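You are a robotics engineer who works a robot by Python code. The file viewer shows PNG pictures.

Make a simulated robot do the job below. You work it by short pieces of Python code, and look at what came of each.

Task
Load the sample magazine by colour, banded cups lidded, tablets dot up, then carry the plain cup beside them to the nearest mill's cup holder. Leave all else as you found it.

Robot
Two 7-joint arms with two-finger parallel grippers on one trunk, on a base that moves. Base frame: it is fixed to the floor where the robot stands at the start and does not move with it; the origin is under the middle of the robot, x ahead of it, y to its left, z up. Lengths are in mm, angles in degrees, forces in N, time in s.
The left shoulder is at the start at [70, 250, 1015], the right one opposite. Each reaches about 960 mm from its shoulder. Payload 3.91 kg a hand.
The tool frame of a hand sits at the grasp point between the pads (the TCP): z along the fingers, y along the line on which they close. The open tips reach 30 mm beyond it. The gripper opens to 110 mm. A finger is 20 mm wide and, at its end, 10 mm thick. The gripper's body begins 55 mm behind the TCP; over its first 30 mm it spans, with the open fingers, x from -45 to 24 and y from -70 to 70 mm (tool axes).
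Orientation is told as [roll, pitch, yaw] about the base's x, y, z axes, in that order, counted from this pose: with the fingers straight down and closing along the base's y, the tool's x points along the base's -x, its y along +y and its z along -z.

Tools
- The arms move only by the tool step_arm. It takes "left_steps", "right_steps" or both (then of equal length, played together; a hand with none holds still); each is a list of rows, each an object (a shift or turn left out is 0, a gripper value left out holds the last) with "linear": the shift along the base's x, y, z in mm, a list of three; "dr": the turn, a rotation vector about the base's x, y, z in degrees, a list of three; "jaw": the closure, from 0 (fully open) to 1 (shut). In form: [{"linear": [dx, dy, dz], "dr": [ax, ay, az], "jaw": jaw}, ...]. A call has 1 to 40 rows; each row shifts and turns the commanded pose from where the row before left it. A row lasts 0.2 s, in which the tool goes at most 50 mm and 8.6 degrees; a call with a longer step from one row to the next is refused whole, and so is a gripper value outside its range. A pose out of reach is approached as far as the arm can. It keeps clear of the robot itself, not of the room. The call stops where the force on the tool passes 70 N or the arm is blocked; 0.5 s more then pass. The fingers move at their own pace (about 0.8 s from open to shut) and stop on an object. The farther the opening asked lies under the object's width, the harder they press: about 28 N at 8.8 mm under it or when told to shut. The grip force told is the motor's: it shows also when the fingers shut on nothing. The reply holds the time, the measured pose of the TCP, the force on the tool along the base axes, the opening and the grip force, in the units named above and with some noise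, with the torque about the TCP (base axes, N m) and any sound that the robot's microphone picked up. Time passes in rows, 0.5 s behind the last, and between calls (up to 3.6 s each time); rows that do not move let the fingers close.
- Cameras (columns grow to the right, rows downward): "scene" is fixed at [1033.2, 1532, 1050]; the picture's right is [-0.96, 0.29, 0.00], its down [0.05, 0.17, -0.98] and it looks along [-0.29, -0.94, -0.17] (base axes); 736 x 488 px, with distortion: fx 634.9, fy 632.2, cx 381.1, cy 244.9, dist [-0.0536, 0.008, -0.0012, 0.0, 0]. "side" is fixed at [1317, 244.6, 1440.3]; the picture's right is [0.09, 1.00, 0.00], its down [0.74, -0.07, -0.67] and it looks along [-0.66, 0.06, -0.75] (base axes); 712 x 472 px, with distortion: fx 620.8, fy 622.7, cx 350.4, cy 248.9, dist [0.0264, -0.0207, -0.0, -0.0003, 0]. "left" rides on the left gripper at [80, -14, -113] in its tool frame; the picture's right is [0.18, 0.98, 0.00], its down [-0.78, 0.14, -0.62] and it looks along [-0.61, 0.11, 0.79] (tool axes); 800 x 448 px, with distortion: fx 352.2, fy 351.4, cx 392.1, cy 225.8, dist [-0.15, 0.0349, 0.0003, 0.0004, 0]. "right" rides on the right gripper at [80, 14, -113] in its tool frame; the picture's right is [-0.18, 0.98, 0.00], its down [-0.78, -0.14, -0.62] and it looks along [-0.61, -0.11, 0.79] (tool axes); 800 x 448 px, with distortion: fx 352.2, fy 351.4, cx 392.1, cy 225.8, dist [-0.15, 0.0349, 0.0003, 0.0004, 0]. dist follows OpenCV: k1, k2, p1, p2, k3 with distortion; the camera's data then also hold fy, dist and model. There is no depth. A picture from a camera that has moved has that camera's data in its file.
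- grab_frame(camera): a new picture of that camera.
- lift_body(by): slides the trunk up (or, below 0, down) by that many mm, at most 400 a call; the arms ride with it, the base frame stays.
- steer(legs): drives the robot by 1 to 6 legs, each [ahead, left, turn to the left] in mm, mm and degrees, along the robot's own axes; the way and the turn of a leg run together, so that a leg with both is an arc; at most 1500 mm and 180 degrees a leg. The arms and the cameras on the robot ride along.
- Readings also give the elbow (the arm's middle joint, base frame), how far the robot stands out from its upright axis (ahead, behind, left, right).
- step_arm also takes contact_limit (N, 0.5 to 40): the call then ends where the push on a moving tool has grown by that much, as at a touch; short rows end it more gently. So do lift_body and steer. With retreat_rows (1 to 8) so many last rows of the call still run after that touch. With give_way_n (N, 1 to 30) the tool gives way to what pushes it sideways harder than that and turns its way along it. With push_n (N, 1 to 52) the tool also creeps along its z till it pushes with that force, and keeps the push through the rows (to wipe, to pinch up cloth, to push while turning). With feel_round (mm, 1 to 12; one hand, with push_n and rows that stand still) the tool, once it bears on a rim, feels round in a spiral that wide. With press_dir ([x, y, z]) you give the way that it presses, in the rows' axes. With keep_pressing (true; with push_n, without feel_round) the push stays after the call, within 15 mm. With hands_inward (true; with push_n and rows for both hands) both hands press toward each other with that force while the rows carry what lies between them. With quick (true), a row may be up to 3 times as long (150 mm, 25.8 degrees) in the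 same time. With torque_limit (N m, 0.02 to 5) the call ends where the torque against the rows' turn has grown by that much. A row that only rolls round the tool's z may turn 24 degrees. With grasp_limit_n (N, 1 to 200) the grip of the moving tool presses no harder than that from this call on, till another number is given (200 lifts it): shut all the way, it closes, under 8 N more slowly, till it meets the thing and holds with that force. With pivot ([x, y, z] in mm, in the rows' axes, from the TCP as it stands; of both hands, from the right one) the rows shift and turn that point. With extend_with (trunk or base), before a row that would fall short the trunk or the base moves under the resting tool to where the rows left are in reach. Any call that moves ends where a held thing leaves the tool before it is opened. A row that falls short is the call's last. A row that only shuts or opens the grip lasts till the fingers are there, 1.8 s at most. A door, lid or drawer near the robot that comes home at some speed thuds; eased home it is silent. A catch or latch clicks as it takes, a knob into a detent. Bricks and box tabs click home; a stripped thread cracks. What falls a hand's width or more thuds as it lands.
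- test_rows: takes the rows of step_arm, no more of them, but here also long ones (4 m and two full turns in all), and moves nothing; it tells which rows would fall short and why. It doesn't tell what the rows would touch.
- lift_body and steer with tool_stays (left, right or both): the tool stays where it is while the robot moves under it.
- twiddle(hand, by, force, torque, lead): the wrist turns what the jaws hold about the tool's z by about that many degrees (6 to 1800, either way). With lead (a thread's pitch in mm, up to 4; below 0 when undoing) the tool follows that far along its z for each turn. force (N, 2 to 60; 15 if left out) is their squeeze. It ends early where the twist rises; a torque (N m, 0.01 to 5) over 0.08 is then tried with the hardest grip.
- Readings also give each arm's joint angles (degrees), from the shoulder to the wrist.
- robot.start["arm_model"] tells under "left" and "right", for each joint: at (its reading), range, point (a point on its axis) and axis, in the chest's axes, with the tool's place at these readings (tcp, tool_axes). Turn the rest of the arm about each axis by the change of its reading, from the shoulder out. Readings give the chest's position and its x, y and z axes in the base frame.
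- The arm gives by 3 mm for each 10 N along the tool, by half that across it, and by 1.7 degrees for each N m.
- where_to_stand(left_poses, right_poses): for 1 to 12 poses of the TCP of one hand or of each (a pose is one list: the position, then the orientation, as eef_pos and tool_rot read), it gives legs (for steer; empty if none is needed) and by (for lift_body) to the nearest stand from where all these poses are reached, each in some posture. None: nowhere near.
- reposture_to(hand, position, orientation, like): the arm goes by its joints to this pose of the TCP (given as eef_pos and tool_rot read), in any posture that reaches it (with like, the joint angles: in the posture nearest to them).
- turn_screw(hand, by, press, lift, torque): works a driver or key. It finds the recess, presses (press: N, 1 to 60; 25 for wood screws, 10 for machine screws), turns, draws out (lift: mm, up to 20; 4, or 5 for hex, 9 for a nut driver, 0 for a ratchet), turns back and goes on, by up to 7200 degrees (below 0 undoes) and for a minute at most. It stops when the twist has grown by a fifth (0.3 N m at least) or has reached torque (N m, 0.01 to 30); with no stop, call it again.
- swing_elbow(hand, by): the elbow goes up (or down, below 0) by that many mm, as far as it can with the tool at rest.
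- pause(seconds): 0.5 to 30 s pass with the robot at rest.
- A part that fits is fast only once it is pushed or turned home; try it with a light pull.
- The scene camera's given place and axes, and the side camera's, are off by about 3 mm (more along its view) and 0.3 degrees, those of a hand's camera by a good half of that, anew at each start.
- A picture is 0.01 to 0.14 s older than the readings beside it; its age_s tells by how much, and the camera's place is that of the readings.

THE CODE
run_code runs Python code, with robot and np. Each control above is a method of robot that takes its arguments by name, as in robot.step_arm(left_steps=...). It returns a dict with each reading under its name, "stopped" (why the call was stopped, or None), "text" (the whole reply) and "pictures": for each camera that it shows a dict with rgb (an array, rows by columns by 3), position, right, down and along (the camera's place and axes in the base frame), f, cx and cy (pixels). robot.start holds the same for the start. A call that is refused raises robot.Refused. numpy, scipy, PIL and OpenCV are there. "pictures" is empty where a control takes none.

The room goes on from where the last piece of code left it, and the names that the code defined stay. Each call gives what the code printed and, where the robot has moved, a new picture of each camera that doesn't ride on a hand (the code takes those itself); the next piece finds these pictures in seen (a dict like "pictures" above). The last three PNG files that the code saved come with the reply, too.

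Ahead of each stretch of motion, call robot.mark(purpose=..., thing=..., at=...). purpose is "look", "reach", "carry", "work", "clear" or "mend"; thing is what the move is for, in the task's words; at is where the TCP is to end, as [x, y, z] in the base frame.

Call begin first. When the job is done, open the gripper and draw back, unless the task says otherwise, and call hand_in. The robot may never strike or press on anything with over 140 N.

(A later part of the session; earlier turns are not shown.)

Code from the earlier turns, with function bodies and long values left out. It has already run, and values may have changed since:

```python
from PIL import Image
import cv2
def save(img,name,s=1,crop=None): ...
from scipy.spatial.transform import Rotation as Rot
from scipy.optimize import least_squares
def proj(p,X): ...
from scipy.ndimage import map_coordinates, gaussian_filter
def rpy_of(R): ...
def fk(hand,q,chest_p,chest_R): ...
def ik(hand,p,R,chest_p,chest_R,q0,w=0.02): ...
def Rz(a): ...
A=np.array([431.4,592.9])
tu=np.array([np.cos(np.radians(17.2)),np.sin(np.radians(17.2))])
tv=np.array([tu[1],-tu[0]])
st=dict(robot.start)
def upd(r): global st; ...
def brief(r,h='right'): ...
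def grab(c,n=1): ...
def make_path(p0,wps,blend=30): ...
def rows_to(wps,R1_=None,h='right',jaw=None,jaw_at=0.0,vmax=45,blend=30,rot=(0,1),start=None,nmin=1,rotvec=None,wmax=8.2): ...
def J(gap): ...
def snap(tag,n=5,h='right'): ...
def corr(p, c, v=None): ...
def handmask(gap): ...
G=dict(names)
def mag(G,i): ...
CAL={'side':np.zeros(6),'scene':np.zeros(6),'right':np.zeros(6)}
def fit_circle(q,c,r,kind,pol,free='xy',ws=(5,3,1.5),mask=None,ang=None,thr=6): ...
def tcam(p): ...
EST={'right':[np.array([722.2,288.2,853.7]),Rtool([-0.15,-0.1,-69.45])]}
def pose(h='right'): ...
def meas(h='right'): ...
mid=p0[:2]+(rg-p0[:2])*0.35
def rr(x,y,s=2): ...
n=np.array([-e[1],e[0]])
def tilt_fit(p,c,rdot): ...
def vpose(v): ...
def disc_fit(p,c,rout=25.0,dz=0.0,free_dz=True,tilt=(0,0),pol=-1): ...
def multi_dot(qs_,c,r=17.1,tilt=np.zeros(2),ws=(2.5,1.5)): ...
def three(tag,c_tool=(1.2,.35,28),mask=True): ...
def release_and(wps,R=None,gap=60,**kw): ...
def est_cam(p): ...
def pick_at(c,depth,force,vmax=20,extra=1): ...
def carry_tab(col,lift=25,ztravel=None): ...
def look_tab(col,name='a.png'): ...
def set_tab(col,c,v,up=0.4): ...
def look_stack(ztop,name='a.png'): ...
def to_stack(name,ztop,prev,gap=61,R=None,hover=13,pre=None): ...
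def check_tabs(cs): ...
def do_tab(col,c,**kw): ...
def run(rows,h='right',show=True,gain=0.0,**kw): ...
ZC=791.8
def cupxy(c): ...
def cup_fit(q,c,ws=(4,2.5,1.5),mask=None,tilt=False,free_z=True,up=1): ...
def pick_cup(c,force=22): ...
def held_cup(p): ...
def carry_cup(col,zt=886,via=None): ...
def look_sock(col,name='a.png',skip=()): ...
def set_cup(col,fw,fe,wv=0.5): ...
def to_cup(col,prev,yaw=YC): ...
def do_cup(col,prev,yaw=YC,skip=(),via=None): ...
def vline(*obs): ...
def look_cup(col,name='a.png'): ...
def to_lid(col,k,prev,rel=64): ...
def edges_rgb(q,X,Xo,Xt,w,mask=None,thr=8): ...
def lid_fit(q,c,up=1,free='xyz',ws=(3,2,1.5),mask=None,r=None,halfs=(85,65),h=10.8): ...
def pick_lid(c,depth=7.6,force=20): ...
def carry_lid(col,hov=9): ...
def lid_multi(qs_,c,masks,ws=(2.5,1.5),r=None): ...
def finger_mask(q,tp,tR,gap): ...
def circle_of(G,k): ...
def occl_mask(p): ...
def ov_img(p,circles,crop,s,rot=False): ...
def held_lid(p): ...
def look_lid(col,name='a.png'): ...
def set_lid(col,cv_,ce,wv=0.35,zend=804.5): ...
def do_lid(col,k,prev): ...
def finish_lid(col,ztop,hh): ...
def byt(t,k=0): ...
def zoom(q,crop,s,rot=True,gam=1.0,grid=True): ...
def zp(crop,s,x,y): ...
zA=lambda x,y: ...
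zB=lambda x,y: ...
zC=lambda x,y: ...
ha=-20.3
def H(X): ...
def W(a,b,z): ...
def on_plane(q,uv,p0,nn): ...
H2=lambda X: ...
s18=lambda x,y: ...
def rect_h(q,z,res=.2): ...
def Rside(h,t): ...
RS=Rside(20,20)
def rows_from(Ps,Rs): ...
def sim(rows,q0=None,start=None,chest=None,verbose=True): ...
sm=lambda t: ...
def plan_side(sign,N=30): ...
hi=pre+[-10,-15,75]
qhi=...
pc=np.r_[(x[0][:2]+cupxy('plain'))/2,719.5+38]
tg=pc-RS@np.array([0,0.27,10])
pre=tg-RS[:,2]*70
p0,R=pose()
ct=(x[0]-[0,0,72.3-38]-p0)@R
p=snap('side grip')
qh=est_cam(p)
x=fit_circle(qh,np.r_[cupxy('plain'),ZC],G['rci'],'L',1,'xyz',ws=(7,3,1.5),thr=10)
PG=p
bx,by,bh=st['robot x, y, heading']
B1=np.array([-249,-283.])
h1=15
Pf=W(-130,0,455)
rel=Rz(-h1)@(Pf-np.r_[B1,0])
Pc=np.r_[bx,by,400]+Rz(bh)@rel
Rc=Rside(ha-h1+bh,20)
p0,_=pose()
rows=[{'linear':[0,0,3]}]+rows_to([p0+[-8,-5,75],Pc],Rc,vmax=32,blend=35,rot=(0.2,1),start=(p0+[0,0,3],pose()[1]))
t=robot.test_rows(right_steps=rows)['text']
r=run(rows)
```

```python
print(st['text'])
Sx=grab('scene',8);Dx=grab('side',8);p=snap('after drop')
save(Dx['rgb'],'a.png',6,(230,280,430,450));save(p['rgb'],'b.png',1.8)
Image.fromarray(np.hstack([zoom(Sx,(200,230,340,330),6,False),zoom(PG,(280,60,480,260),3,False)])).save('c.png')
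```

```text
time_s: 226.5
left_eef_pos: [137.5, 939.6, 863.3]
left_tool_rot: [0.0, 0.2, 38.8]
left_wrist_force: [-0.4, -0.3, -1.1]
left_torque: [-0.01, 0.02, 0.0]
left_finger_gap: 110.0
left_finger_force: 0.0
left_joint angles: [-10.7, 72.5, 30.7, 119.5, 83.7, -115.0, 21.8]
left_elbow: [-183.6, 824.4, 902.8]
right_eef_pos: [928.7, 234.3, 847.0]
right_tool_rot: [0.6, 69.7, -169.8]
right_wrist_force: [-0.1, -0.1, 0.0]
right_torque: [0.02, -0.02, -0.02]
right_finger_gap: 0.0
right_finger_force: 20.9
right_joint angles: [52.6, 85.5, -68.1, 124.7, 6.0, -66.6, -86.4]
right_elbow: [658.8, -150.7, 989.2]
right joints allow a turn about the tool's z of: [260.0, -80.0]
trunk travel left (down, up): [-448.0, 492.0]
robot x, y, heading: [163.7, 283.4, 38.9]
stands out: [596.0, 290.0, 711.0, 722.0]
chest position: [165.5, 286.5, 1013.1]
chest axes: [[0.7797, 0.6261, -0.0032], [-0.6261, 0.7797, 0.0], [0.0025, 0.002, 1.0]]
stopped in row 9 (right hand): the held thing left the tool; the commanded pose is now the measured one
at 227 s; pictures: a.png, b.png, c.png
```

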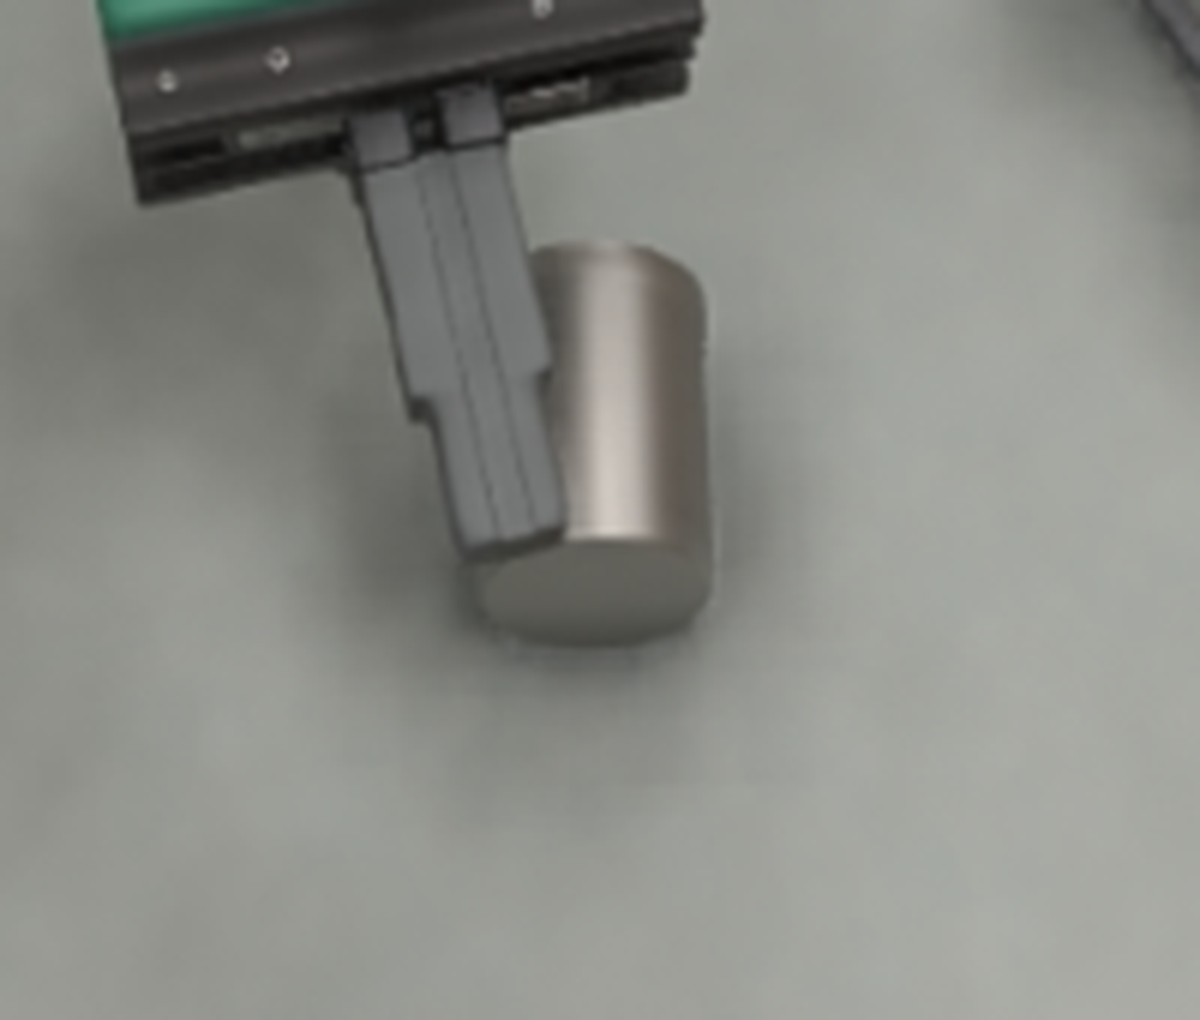

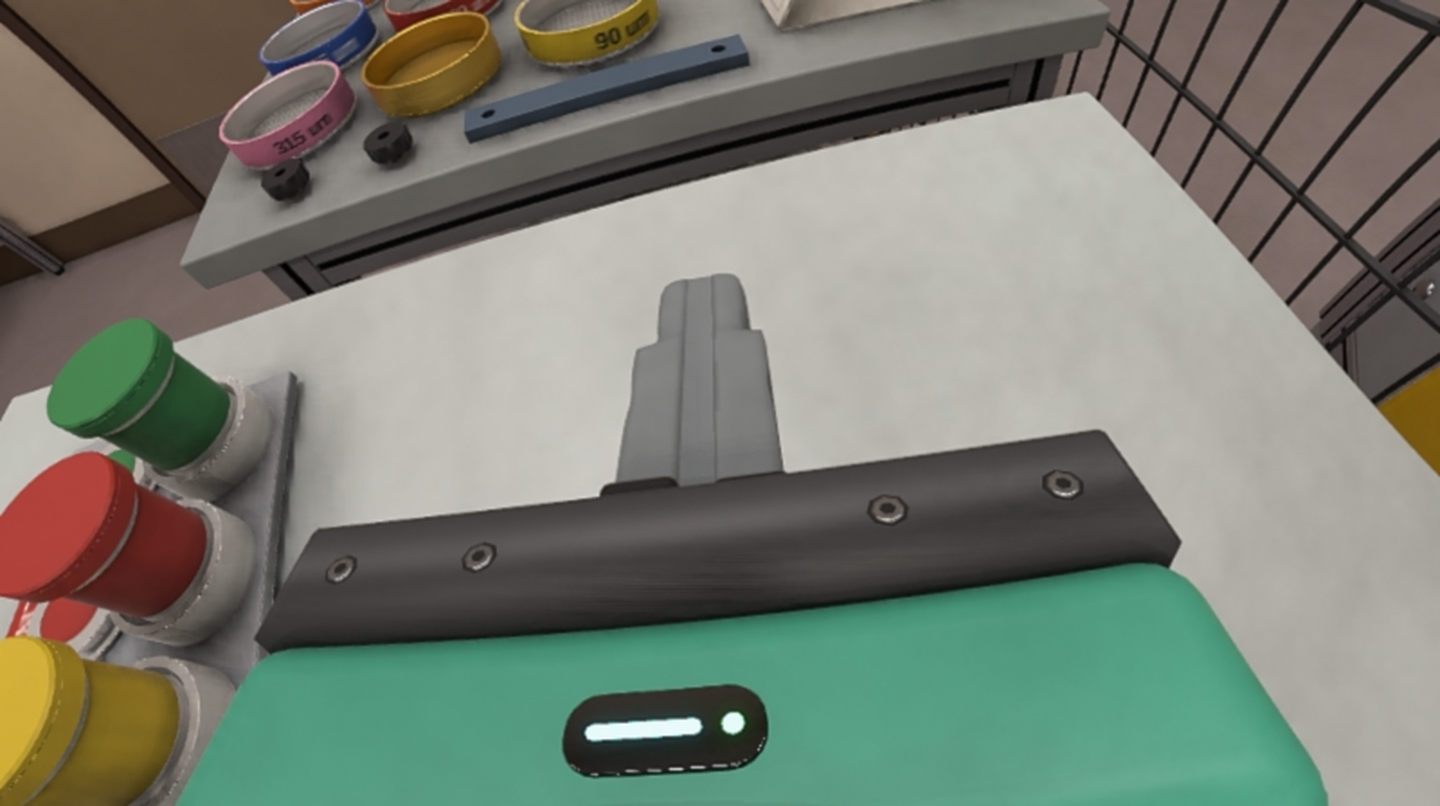

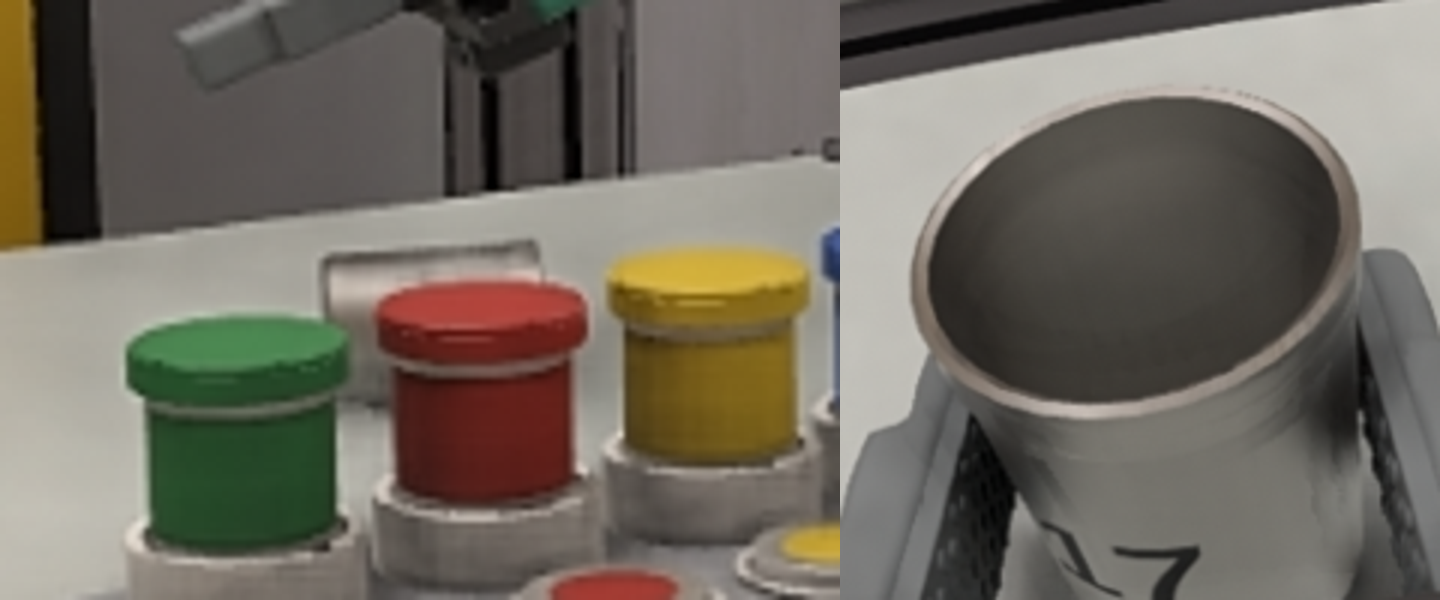

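```python
qd=corr(Dx,CAL['side']);qs=corr(Sx,CAL['scene'])
def cyl_ring(foot,m,s,r,a):
    m=m/np.linalg.norm(m);u=np.cross(m,[0,0,1.]);
    if np.linalg.norm(u)<1e-3: u=np.array([1.,0,0])
    u/=np.linalg.norm(u);w=np.cross(u,m);a=np.radians(a);return foot+s*m+r*(np.cos(a)[:,None]*u+np.sin(a)[:,None]*w)
def cyl_hull(q,foot,m):
    X=np.concatenate([cyl_ring(foot,m,s,r,np.arange(0,360,3.)) for s,r in((0.3,24.2),(60,24.5),(61,25.7),(72.2,25.7))]);uv=proj(q,X)
    from scipy.spatial import ConvexHull
    h=ConvexHull(uv);return h.equations,uv[h.vertices]
def cyl_res(q,foot,m,pts): 
    eq,_=cyl_hull(q,foot,m);return (np.asarray(pts)@eq[:,:2].T+eq[:,2]).max(1)
d6=lambda x,y:((x+.5)/6-.5+230,(y+.5)/6-.5+280);s6=lambda x,y:((x+.5)/6-.5+200,(y+.5)/6-.5+230)
ptsD=[d6(*u) for u in [(600,240),(545,247),(670,260),(705,310),(709,450),(712,570),(690,617),(600,645),(520,632),(477,590)]];ptsS=[s6(*u) for u in [(322,280),(325,305),(400,250),(500,243),(541,260)]]
def mk(x): return np.array([x[0],x[1],x[3]]),np.array([np.cos(np.radians(x[2])),np.sin(np.radians(x[2])),0])
s=least_squares(lambda x:np.r_[cyl_res(qd,*mk(x),ptsD),cyl_res(qs,*mk(x),ptsS),(x[3]-745)/.7],[930,250,180,745.]);print(s.x,s.fun)
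foot,m=mk(s.x)
def cyl_ov(q,foot,m,crop,sc):
    a=ov_img(q,[],crop,sc).copy()
    for s_,r_ in((0.3,24.2),(72.2,25.7)):
        for u in (proj(q,cyl_ring(foot,m,s_,r_,np.arange(0,360,6.)))-crop[:2]+.5)*sc-.5: cv2.circle(a,(int(round(u[0])),int(round(u[1]))),1,(255,0,255),-1)
    return a
Image.fromarray(np.hstack([cyl_ov(qd,foot,m,(280,300,380,400),7),cyl_ov(qs,foot,m,(235,245,305,315),10)])).save('a.png')
def Rlying(m,t=20):
    t=np.radians(t);dn=np.array([0,0,-1.]);x=m*np.cos(t)+dn*np.sin(t);z=dn*np.cos(t)-m*np.sin(t);return np.c_[x,np.cross(z,x),z]
RG=Rlying(m);cm=foot+38*m;tg=cm-RG@np.array([0,0.27,12]);hov=tg-RG[:,2]*62;print(tg,hov,rpy_of(RG))
cp,cR=np.array(st['chest position']),np.array(st['chest axes']).T;qn=np.array(st['right_joint angles'])
for q0 in ([65,75,-70,110,-110,80,-100.],[65,75,-70,110,70,-80,80.]):
    q,er,Jp=ik('right',hov,RG,cp,cR,np.array(q0),w=0.05);print(q.round(0),er,Jp[3].round(0),'dq',(q-qn).round(0))
    print(ik('right',tg,RG,cp,cR,q,w=0.05)[0].round(0))
    for t in np.linspace(0,1,9):
        P_,Rt_,Jp=fk('right',qn+(q-qn)*t,cp,cR);pts=P_+np.array([[0,55,30],[0,-55,30],[-45,70,-55],[-45,-70,-55],[100,14,-113]])@Rt_.T
        print('   ',round(t,2),P_.round(0),'low',pts[:,2].min().round(0),'max cross',((pts[:,:2]-mag(G,0)[0])@n).max().round(0))
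```

```text
[913.05 253.88 177.12 745.17] [-0.18 -0.38 -0.52  0.12  0.23  0.39 -0.56 -0.73 -0.8   0.44  0.63  0.22  0.08  0.05 -0.56  0.24]
[870.99 255.73 756.44] [849.81 256.79 814.71] [ -0.   -20.    -2.88]
[  69.   76.  -69.  118. -114.   90.  -98.] 0.01207438589518851 [ 700. -100.  978.] dq [  16.   -9.   -1.   -6. -120.  157.  -11.]
[  64.   75.  -72.  114. -119.   83.  -98.]
    0.0 [926. 231. 848.] low 825.0 max cross -175.0
    0.12 [917. 306. 898.] low 856.0 max cross -124.0
    0.25 [877. 366. 930.] low 868.0 max cross -52.0
    0.38 [825. 404. 934.] low 861.0 max cross -6.0
    0.5 [780. 416. 909.] low 841.0 max cross 3.0
    0.62 [759. 403. 866.] low 809.0 max cross 5.0
    0.75 [770. 368. 825.] low 768.0 max cross -20.0
    0.88 [806. 316. 804.] low 757.0 max cross -78.0
    1.0 [850. 257. 815.] low 787.0 max cross -139.0
[ 69.  76. -69. 118.  66. -90.  82.] 0.01207021051204005 [ 700. -100.  978.] dq [ 16.  -9.  -1.  -6.  60. -23. 169.]
[ 64.  75. -72. 114.  61. -83.  82.]
    0.0 [926. 231. 848.] low 825.0 max cross -175.0
    0.12 [926. 229. 840.] low 801.0 max cross -165.0
    0.25 [922. 229. 832.] low 782.0 max cross -169.0
    0.38 [916. 231. 825.] low 765.0 max cross -187.0
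    0.5 [908. 234. 818.] low 758.0 max cross -172.0
    0.62 [896. 238. 814.] low 759.0 max cross -148.0
    0.75 [883. 244. 812.] low 766.0 max cross -137.0
    0.88 [867. 250. 812.] low 776.0 max cross -139.0
    1.0 [850. 257. 815.] low 787.0 max cross -139.0
at 227 s; pictures: a.png
```

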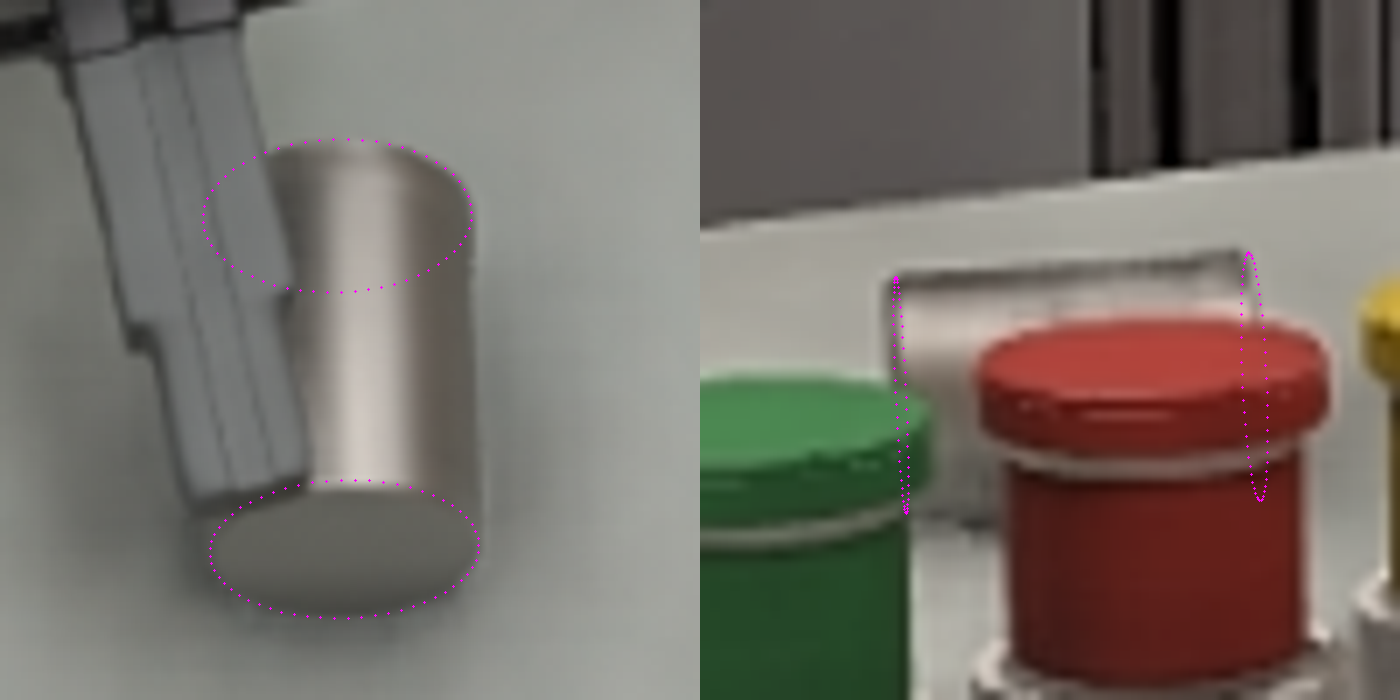

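```python
def joint_like_rows(qa,qb,Ra,Rb,wps,N,blend=25,span=(0,1)):
    p0,_=pose();out,L=make_path(p0,wps,blend);k=np.arange(N+1)/N
    def ease(u,r=.12):
        u=np.clip(u,0,1);return np.where(u<r,u*u/(2*r*(1-r)),np.where(u>1-r,1-(1-u)**2/(2*r*(1-r)),(u-r/2)/(1-r)))
    s=ease(k,.15);Ps=np.stack([np.interp(s*L[-1],L,out[:,j]) for j in range(3)],1);f=ease((k-span[0])/(span[1]-span[0]))
    Rs=[fk('right',qa+(qb-qa)*t,cp,cR)[1] for t in f]
    da=Rot.from_matrix(Ra@Rs[0].T).as_rotvec();db=Rot.from_matrix(Rb@Rs[-1].T).as_rotvec()
    Rs=[Rot.from_rotvec(da*(1-t)+db*t).as_matrix()@R for t,R in zip(f,Rs)]
    pts=np.array([[0,55,30],[0,-55,30],[-45,70,-55],[-45,-70,-55],[100,14,-113]]);print('lowest',[int((P_+pts@R.T)[:,2].min()) for P_,R in zip(Ps,Rs)])
    return rows_from(Ps,Rs)
qg=ik('right',hov,RG,cp,cR,np.array([65,75,-70,110,70,-80,80.]),w=0.05)[0]
p0,Rn=pose()
rows=joint_like_rows(qn,qg,Rn,RG,[[905,240,872],[850,256,868],hov-RG[:,2]*12,hov],27,span=(0,0.97))
rows[0]['jaw']=J(80)
print(max(np.linalg.norm(x['dr']) for x in rows));sim(rows)
t=robot.test_rows(right_steps=rows)['text'];print(t);assert 'every row' in t
robot.mark(purpose='mend',thing='plain cup',at=tg.tolist())
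r=run(rows)
p=snap('over lying');qh=est_cam(p);Dx=grab('side',6);qd=corr(Dx,CAL['side'])
Image.fromarray(cyl_ov(qh,foot,m,(250,30,550,300),4)[::-1,::-1]).save('a.png');Image.fromarray(cyl_ov(qd,foot,m,(280,300,380,400),7)).save('b.png')
```

```text
lowest [823, 823, 821, 819, 818, 819, 819, 817, 814, 812, 811, 809, 809, 809, 809, 809, 809, 808, 806, 804, 802, 799, 797, 794, 791, 788, 787, 786]
8.906124418120127
2 [923. 235. 852.] [ 53.  84. -66. 125.  11. -69. -77.] 0.0 elbow [ 663. -145.  984.] cam [853. 195. 965.]
5 [911. 238. 863.] [ 55.  83. -63. 126.  21. -75. -57.] 0.0 elbow [ 669. -139.  982.] cam [845. 173. 966.]
8 [895. 243. 869.] [ 56.  81. -59. 127.  30. -82. -35.] 0.0 elbow [ 675. -131.  977.] cam [822. 162. 956.]
11 [879. 248. 870.] [ 56.  79. -56. 127.  37. -88. -13.] 0.0 elbow [ 682. -122.  971.] cam [791. 164. 940.]
14 [862. 253. 867.] [ 55.  77. -52. 127.  44. -92.  10.] 0.0 elbow [ 689. -113.  964.] cam [758. 181. 925.]
17 [850. 256. 855.] [ 53.  76. -49. 126.  50. -95.  33.] 0.0 elbow [ 693. -105.  955.] cam [732. 207. 911.]
20 [847. 257. 838.] [ 51.  74. -47. 123.  56. -96.  55.] 0.0 elbow [ 695. -101.  946.] cam [724. 238. 900.]
23 [848. 257. 821.] [ 49.  73. -45. 120.  61. -96.  74.] 0.0 elbow [696. -96. 937.] cam [731. 269. 896.]
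26 [850. 257. 815.] [ 48.  73. -44. 118.  62. -96.  79.] 0.0 elbow [696. -95. 934.] cam [737. 277. 894.]
every row is in reach
Traceback (most recent call last):
  File "code73", line 19, in <module>
    r=run(rows)
  File "code41", line 4, in run
    r=_run(rows,h,show,**kw); p,R=pose(h)
  File "code11", line 42, in run
    r=upd(robot.step_arm(**{h+'_steps':rows},**kw))
          ~~~~~~~~~~~~~~^^^^^^^^^^^^^^^^^^^^^^^^^^
Refused: row 4 steps farther than a row can; nothing moved
at 227 s; pictures: scene, side
```

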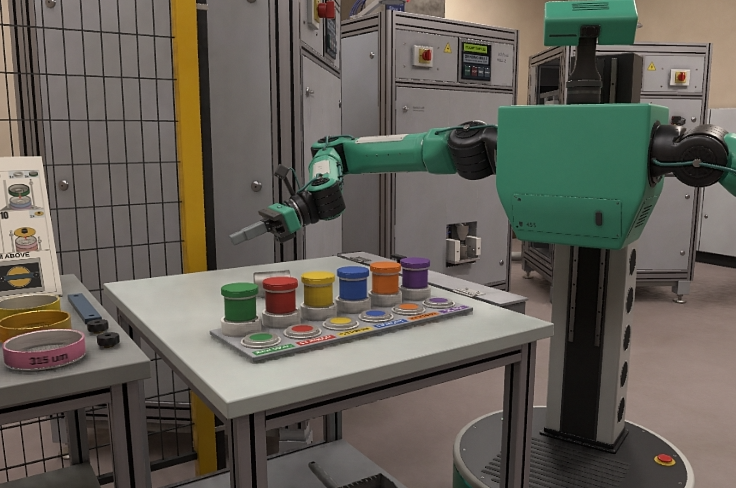

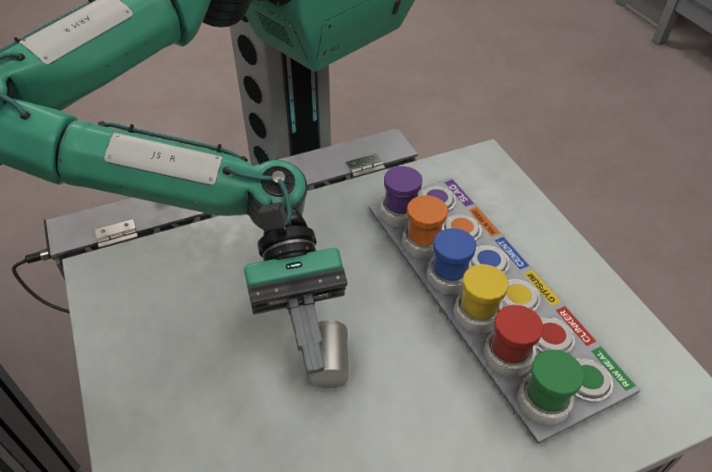

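```python
rows=joint_like_rows(qn,qg,Rn,RG,[[905,240,872],[850,256,868],hov-RG[:,2]*12,hov],29,span=(0,0.98))
rows[0]['jaw']=J(80)
print(max(np.linalg.norm(x['dr']) for x in rows))
t=robot.test_rows(right_steps=rows)['text'];print(t);assert 'every row' in t
r=run(rows)
p=snap('over lying');qh=est_cam(p);Dx=grab('side',6);qd=corr(Dx,CAL['side'])
Image.fromarray(cyl_ov(qh,foot,m,(250,30,550,300),4)[::-1,::-1]).save('a.png');Image.fromarray(cyl_ov(qd,foot,m,(280,300,380,400),7)).save('b.png')
```

```text
lowest [823, 823, 822, 820, 818, 818, 820, 818, 816, 814, 812, 811, 809, 809, 809, 809, 809, 809, 808, 806, 804, 802, 800, 798, 795, 792, 790, 788, 787, 786]
8.209256522590364
every row is in reach
t 232.7 stop None | right [848.7, 255.8, 814.5] [0.0, -19.8, -3.1] F [0.5, -0.8, 0.7] gap 80.1 0.0 elbow [691.3, -97.7, 942.2] q [50.0, 74.0, -46.5, 118.8, 63.5, -95.7, 79.7]
   > right joints allow a turn about the tool's z of: [100.0, -250.0]
   est [849.81 256.79 814.71] [ -0.01 -19.96  -2.91] innov [-1.21 -1.13  0.08] [-0.03  0.29 -0.18]
at 233 s; pictures: scene, side, a.png, b.png
```

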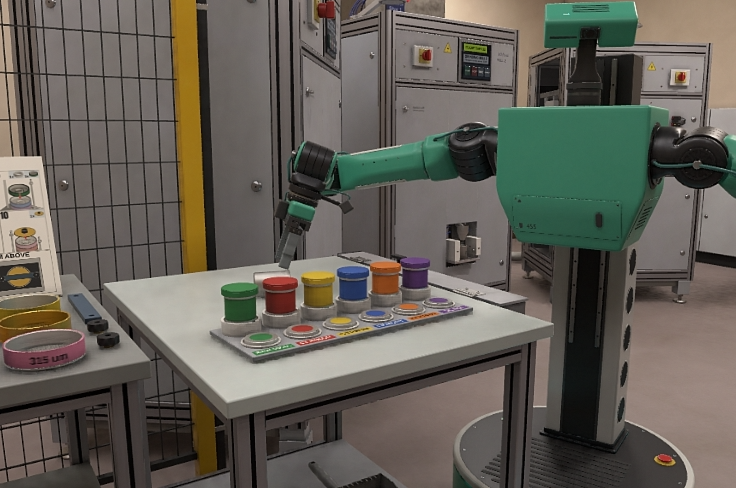

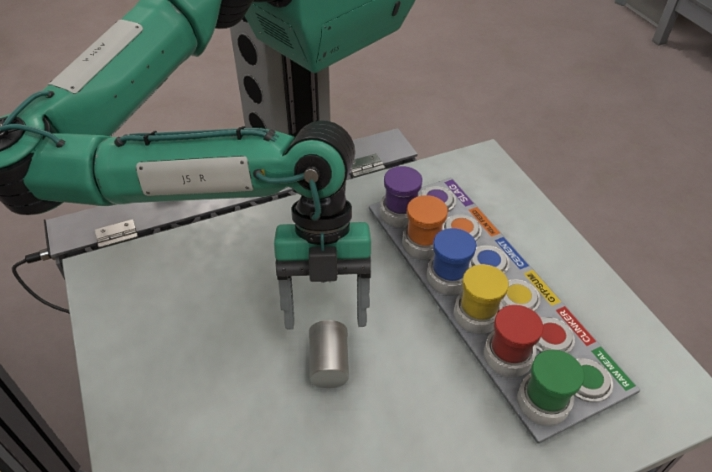

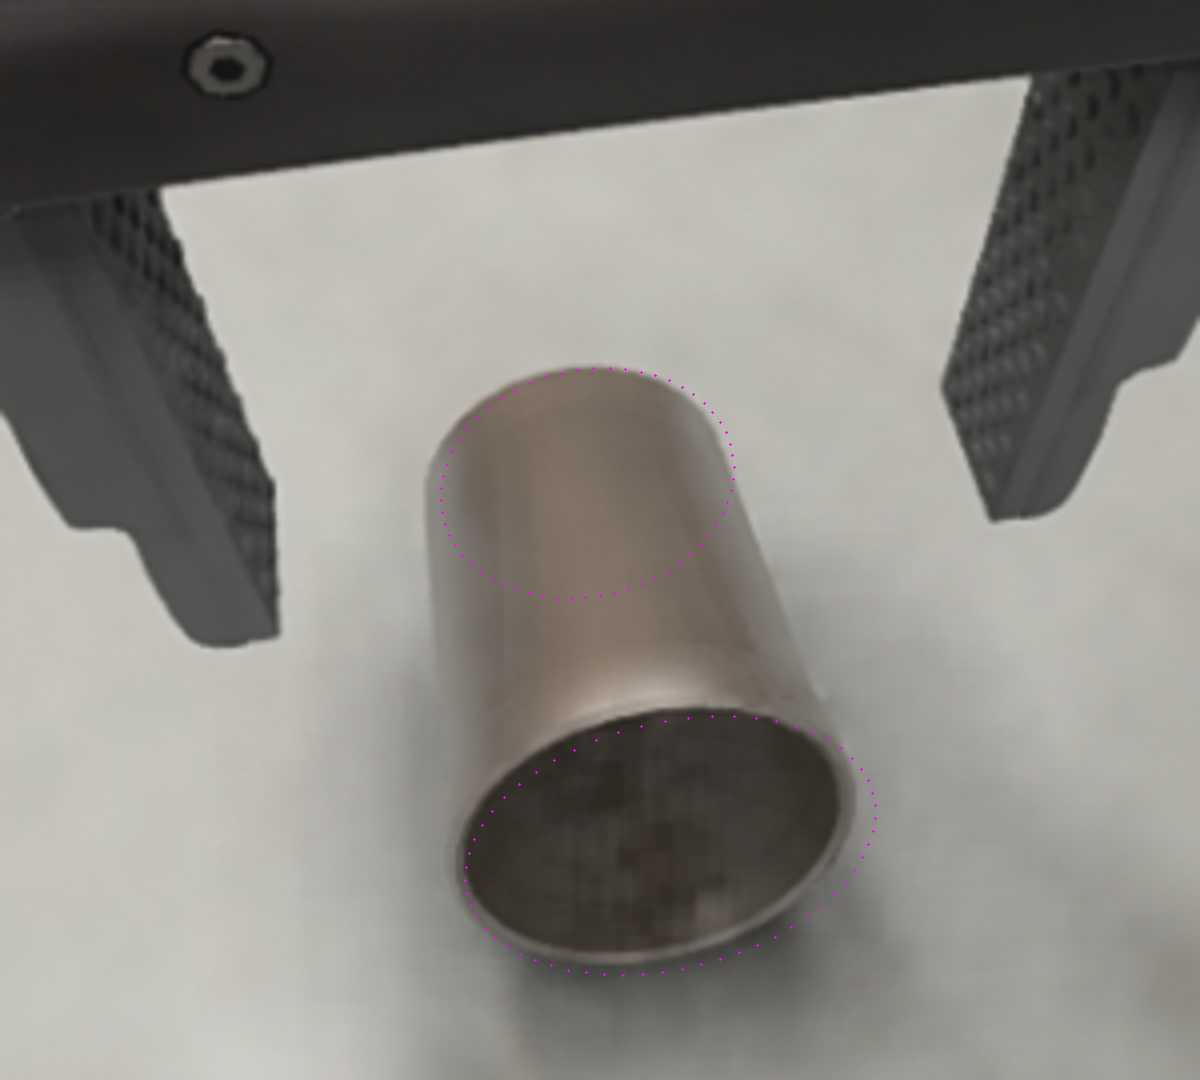

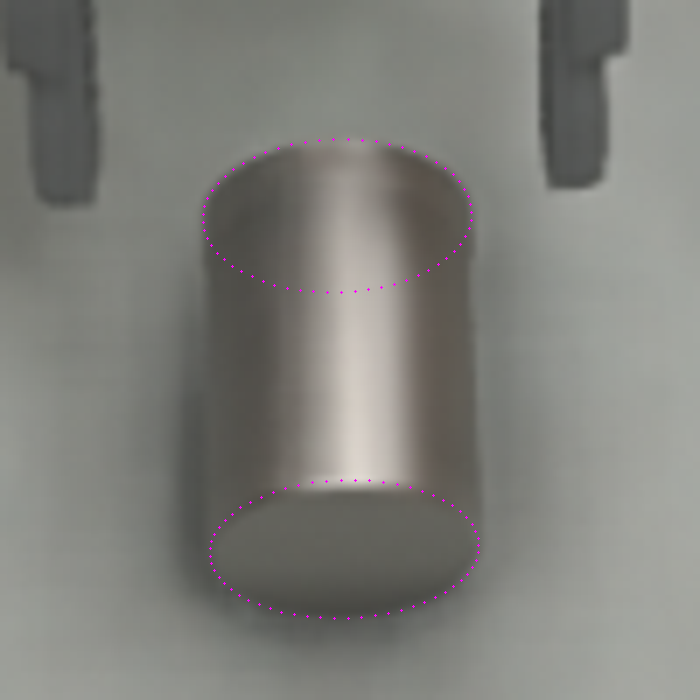

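```python
def cup_pose_fit(q,foot,m,mask=None,ws=(6,3,1.5),zfix=None,prior=0.02,sil=True):
    m=m/np.linalg.norm(m);u=np.cross(m,[0.3,0.5,0.8]);u/=np.linalg.norm(u);w_=np.cross(m,u)
    def get(x):
        mm=m+np.radians(x[3])*u+np.radians(x[4])*w_;mm/=np.linalg.norm(mm);top=foot+72.3*m+x[:3];return top-72.3*mm,mm
    def ring(f,mm,s,r,a):
        uu=u-mm*(u@mm);uu/=np.linalg.norm(uu);a=np.radians(a);return f+s*mm+r*(np.cos(a)[:,None]*uu+np.sin(a)[:,None]*np.cross(mm,uu))
    def side(f,mm,s,dr=0):
        d=q['position']-f;d-=mm*(d@mm);D_=np.linalg.norm(d);d/=D_;t=np.cross(mm,d);r=24.45+dr;c_=r/D_;sn=np.sqrt(1-c_*c_)
        return np.concatenate([f+s[:,None]*mm+r*(c_*d+sg*sn*t) for sg in(1,-1)])
    a=np.arange(0,360,4.);ss=np.arange(4,56,2.);x=np.zeros(5)
    for w in ws:
        f,mm=get(x);uv0=proj(q,ring(f,mm,72.3,G['rci'],a));tgv=proj(q,ring(f,mm,72.3,G['rci'],a+.5))-uv0;tgv/=np.linalg.norm(tgv,axis=1)[:,None];nn=np.c_[tgv[:,1],-tgv[:,0]];nn*=np.sign((nn*(proj(q,ring(f,mm,72.3,G['rci']+.5,a))-uv0)).sum(1))[:,None]
        t=np.arange(-w-.5,w+.51,.1);pts=uv0[:,None]+nn[:,None]*t[None,:,None];pr=map_coordinates(np.asarray(q['rgb'],float).mean(2),[pts[...,1],pts[...,0]],order=3,mode='nearest');g=pr[:,10:]-pr[:,:-10];i=g.argmax(1)
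        ok=(i>0)&(i<g.shape[1]-1)&(g.max(1)>6)&(uv0[:,1]>3);uv=uv0+nn*t[5:-5][i][:,None]
        if mask is not None: ok&=~mask[np.clip(uv0[:,1].astype(int),0,447),np.clip(uv0[:,0].astype(int),0,799)]
        ok2,uv2,n2=edges_rgb(q,side(f,mm,ss),side(f,mm,ss,.5),side(f,mm,ss+.5),min(w,4),mask,10)
        if not sil: ok2[:]=False
        def F(x):
            f,mm=get(x);r=[((proj(q,ring(f,mm,72.3,G['rci'],a))-uv)*nn).sum(1)[ok],((proj(q,side(f,mm,ss))-uv2)*n2).sum(1)[ok2],x[3:]*prior]
            if zfix is not None: r.append(np.array([f[2]-zfix,f[2]+72.3*mm[2]-zfix])*1.0)
            return np.concatenate(r)
        s=least_squares(F,x,loss='cauchy',f_scale=.5);x=s.x
    f,mm=get(x);return f,mm,int(ok.sum()),int(ok2.sum()),round(float(np.median(np.abs(s.fun))),2)
f2=cup_pose_fit(qh,foot+[1.5,2,0.5],m,handmask(80),zfix=745.3);print(f2,np.degrees(np.arctan2(f2[1][1],f2[1][0])))
Image.fromarray(cyl_ov(qh,f2[0],f2[1],(250,30,550,300),3)[::-1,::-1]).save('b.png')
assert np.linalg.norm(f2[0]-foot)<6 and f2[4]<0.4
m2=f2[1]*[1,1,0];m2/=np.linalg.norm(m2);m2=(m2+m)/np.linalg.norm(m2+m);RG=Rlying(m2);cm=f2[0]+38*f2[1];cm[2]=745.3
tg=cm-RG@np.array([0,0.27,11.5]);print(tg)
r=run(rows_to([tg-RG[:,2]*35,tg],RG,vmax=16,blend=10));assert not r['stopped']
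r=run([{'jaw':1.0},{}],grasp_limit_n=200)
p=snap('lying grip');tq=tcam(p);p0,R=pose()
HC=cup_pose_fit(tq,(f2[0]-p0)@R,f2[1]@R,handmask(p['gap']+3));print('in tool',HC)
Image.fromarray(cyl_ov(tq,HC[0],HC[1],(250,30,550,300),4)).save('a.png')
```

```text
(array([914.19, 256.2 , 747.2 ]), array([-1.  ,  0.05,  0.01]), 89, 44, 0.16) 177.3176659364256
[872.29 257.9  756.11]
t 234.6 stop None | right [870.1, 256.5, 755.1] [-0.1, -19.7, -2.9] F [0.2, -0.2, -0.3] gap 80.1 0.1 elbow [692.4, -93.2, 922.6] q [45.2, 72.3, -49.0, 113.9, 58.3, -88.8, 78.2]
   > right joints allow a turn about the tool's z of: [120.0, -250.0]
   est [872.29 257.9  756.11] [ -0.03 -19.95  -2.81] innov [-2.28 -1.12 -0.33] [-0.17  0.31 -0.25]
t 235.7 stop None | right [870.0, 256.3, 755.2] [0.1, -19.6, -3.1] F [0.1, 1.2, -0.9] gap 50.6 27.6 elbow [697.3, -94.2, 922.5] q [45.0, 72.5, -48.9, 114.0, 58.5, -88.4, 78.3]
   > right joints allow a turn about the tool's z of: [120.0, -250.0]
   est [872.29 257.9  756.11] [ -0.01 -19.92  -2.85] innov [-1.97 -1.77 -0.22] [ 0.15  0.24 -0.23]
in tool (array([-36.99,  -0.3 ,  24.12]), array([ 0.93,  0.01, -0.35]), 74, 32, 0.1)
at 236 s; pictures: scene, side, b.png, a.png
```

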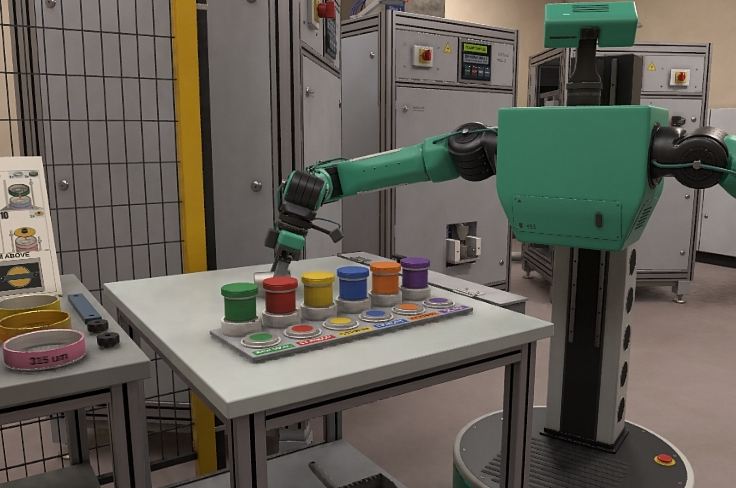

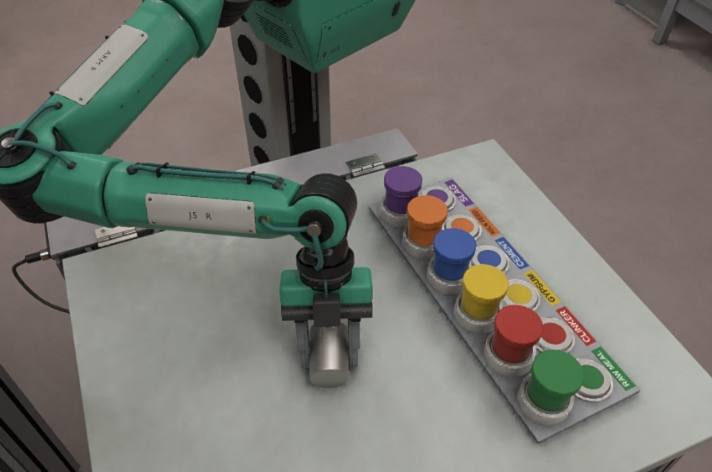

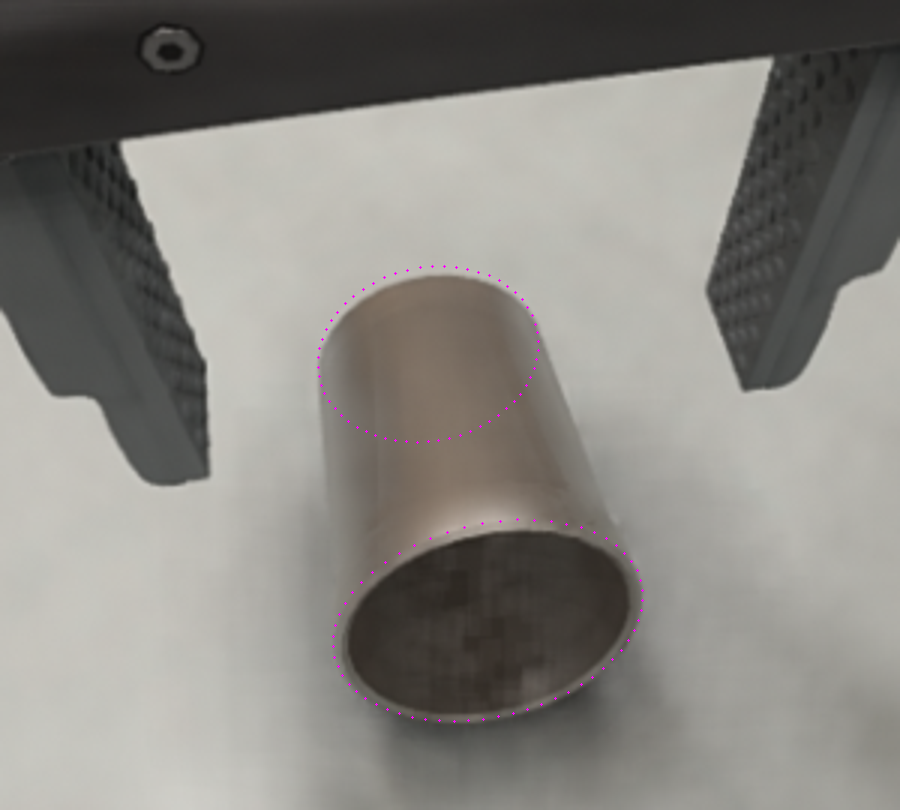

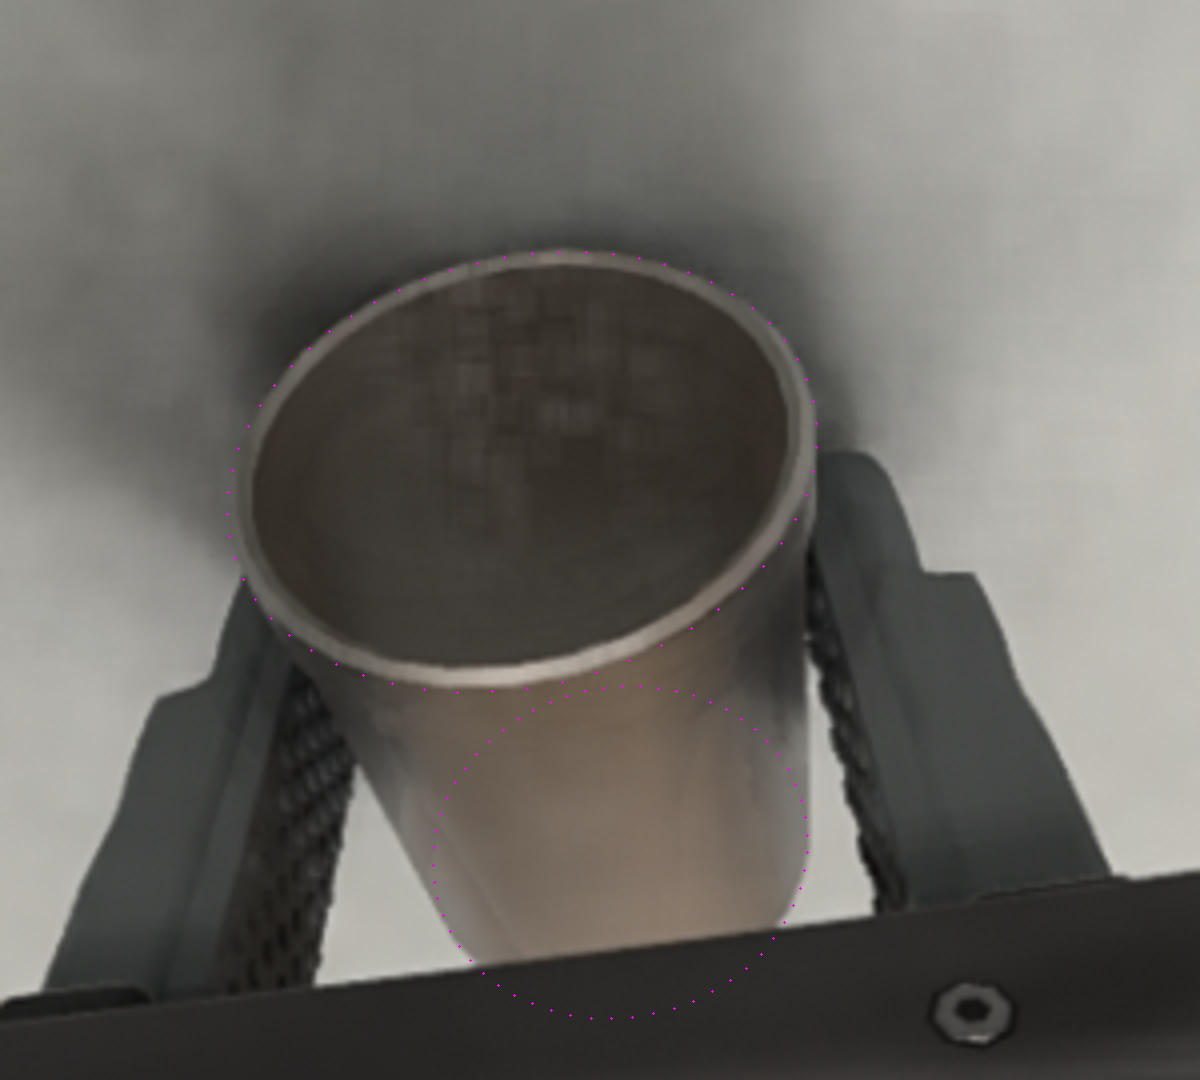

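```python
import inspect
print(EST)
print({k:(v if k not in('pictures','text') else '') for k,v in st.items()})
p=grab('right',1)
print(p.keys())
save(p['rgb'],'r_now.png',1.5)
```

```text
{'right': [array([872.29, 257.9 , 756.11]), array([[-0.94,  0.05,  0.34],
       [ 0.05,  1.  , -0.02],
       [-0.34, -0.  , -0.94]])]}
{'stopped': None, 'text': '', 'time_s': 235.7, 'left_eef_pos': [134.4, 937.8, 864.1], 'left_tool_rot': [-0.1, 0.1, 38.8], 'left_wrist_force': [0.0, -0.3, 0.4], 'left_torque': [0.04, -0.02, 0.02], 'left_finger_gap': 110.0, 'left_finger_force': 0.1, 'left_joint angles': [-10.5, 72.7, 31.0, 119.6, 84.1, -115.4, 22.0], 'left_elbow': [-180.0, 822.3, 899.0], 'right_eef_pos': [870.0, 256.3, 755.2], 'right_tool_rot': [0.1, -19.6, -3.1], 'right_wrist_force': [0.1, 1.2, -0.9], 'right_torque': [0.0, 0.05, 0.01], 'right_finger_gap': 50.6, 'right_finger_force': 27.6, 'right_joint angles': [45.0, 72.5, -48.9, 114.0, 58.5, -88.4, 78.3], 'right_elbow': [697.3, -94.2, 922.5], 'trunk travel left (down, up)': [-448.0, 492.0], 'robot x, y, heading': [163.6, 283.3, 38.9], 'stands out': [574.0, 290.0, 712.0, 708.0], 'chest position': [165.7, 286.2, 1009.7], 'chest axes': [[0.7795, 0.6264, -0.0024], [-0.6264, 0.7795, -0.0002], [0.0018, 0.0016, 1.0]], 'pictures': '', 'arm_model': {'left': {'at': [-10.2, 71.88, 30.5, 119.92, 83.22, -115.51, 21.91], 'range': [[-66.0, 170.0], [-23.0, 147.0], [-147.0, 147.0], [2.0, 144.0], [-164.0, 164.0], [-115.0, 115.0], [-172.0, 172.0]], 'point': [[67.0, 172.4, 0.9], [67.0, 248.0, 1.0], [60.5, 362.1, -35.5], [64.0, 631.6, -114.3], [171.2, 609.6, -65.0], [381.4, 524.5, 44.2], [381.6, 524.7, -10.8]], 'axis': [[0.0, -1.0, -0.0019], [0.9847, 0.0003, -0.1742], [0.0542, -0.951, 0.3045], [0.3572, -0.2663, -0.8953], [-0.8352, 0.338, -0.4338], [-0.373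, -0.9278, -0.0047], [-0.005, -0.0031, 1.0]], 'slides': [False, False, False, False, False, False, False], 'tcp': [382.3, 525.1, -145.8], 'tool_axes': [[-1.0, -0.0001, -0.005], [-0.0002, 1.0, 0.0031], [0.005, 0.0031, -1.0]]}, 'right': {'at': [85.34, 10.39, -74.94, 111.85, -89.12, 104.87, -79.03], 'range': [[-66.0, 170.0], [-23.0, 147.0], [-147.0, 147.0], [2.0, 144.0], [-164.0, 164.0], [-115.0, 115.0], [-172.0, 172.0]], 'point': [[67.0, -176.4, 0.2], [67.0, -252.0, 0.0], [184.7, -273.6, -9.2], [463.1, -305.0, -26.0], [460.8, -189.0, 5.0], [414.3, 49.5, 70.0], [414.6, 49.7, 15.0]], 'axis': [[0.0, -1.0, -0.0019], [-0.0783, 0.0019, -0.9969], [0.9806, -0.1801, -0.0774], [0.029, -0.2574, 0.9659], [-0.185, 0.9482, 0.2583], [-0.9817, -0.1901, -0.0052], [0.0048, 0.0027, -1.0]], 'slides': [False, False, False, False, False, False, False], 'tcp': [415.2, 50.0, -120.0], 'tool_axes': [[-1.0, 0.0002, -0.0048], [0.0001, 1.0, 0.0027], [0.0048, 0.0027, -1.0]]}}, "right joints allow a turn about the tool's z of": [120.0, -250.0], 'stopped in row 6 (right hand)': "the force on the tool changed by as much as was asked; the commanded pose now lies on the row's line, as far along as the tool got", 'left_mean force': [0.16, 0.04, -0.02], 'right_mean force': [-0.01, -0.09, 0.01], 'stopped in row 8 (right hand)': 'the held thing left the tool; the commanded pose is now the measured one', 'heard': 'snap', 'stopped in row 9 (right hand)': 'the held thing left the tool; the commanded pose is now the measured one'}
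dict_keys(['position', 'right', 'down', 'along', 'f', 'cx', 'cy', 'fy', 'dist', 'model', 'age_s', 'rgb', 'sd', 'sdr'])
at 236 s; pictures: r_now.png
```

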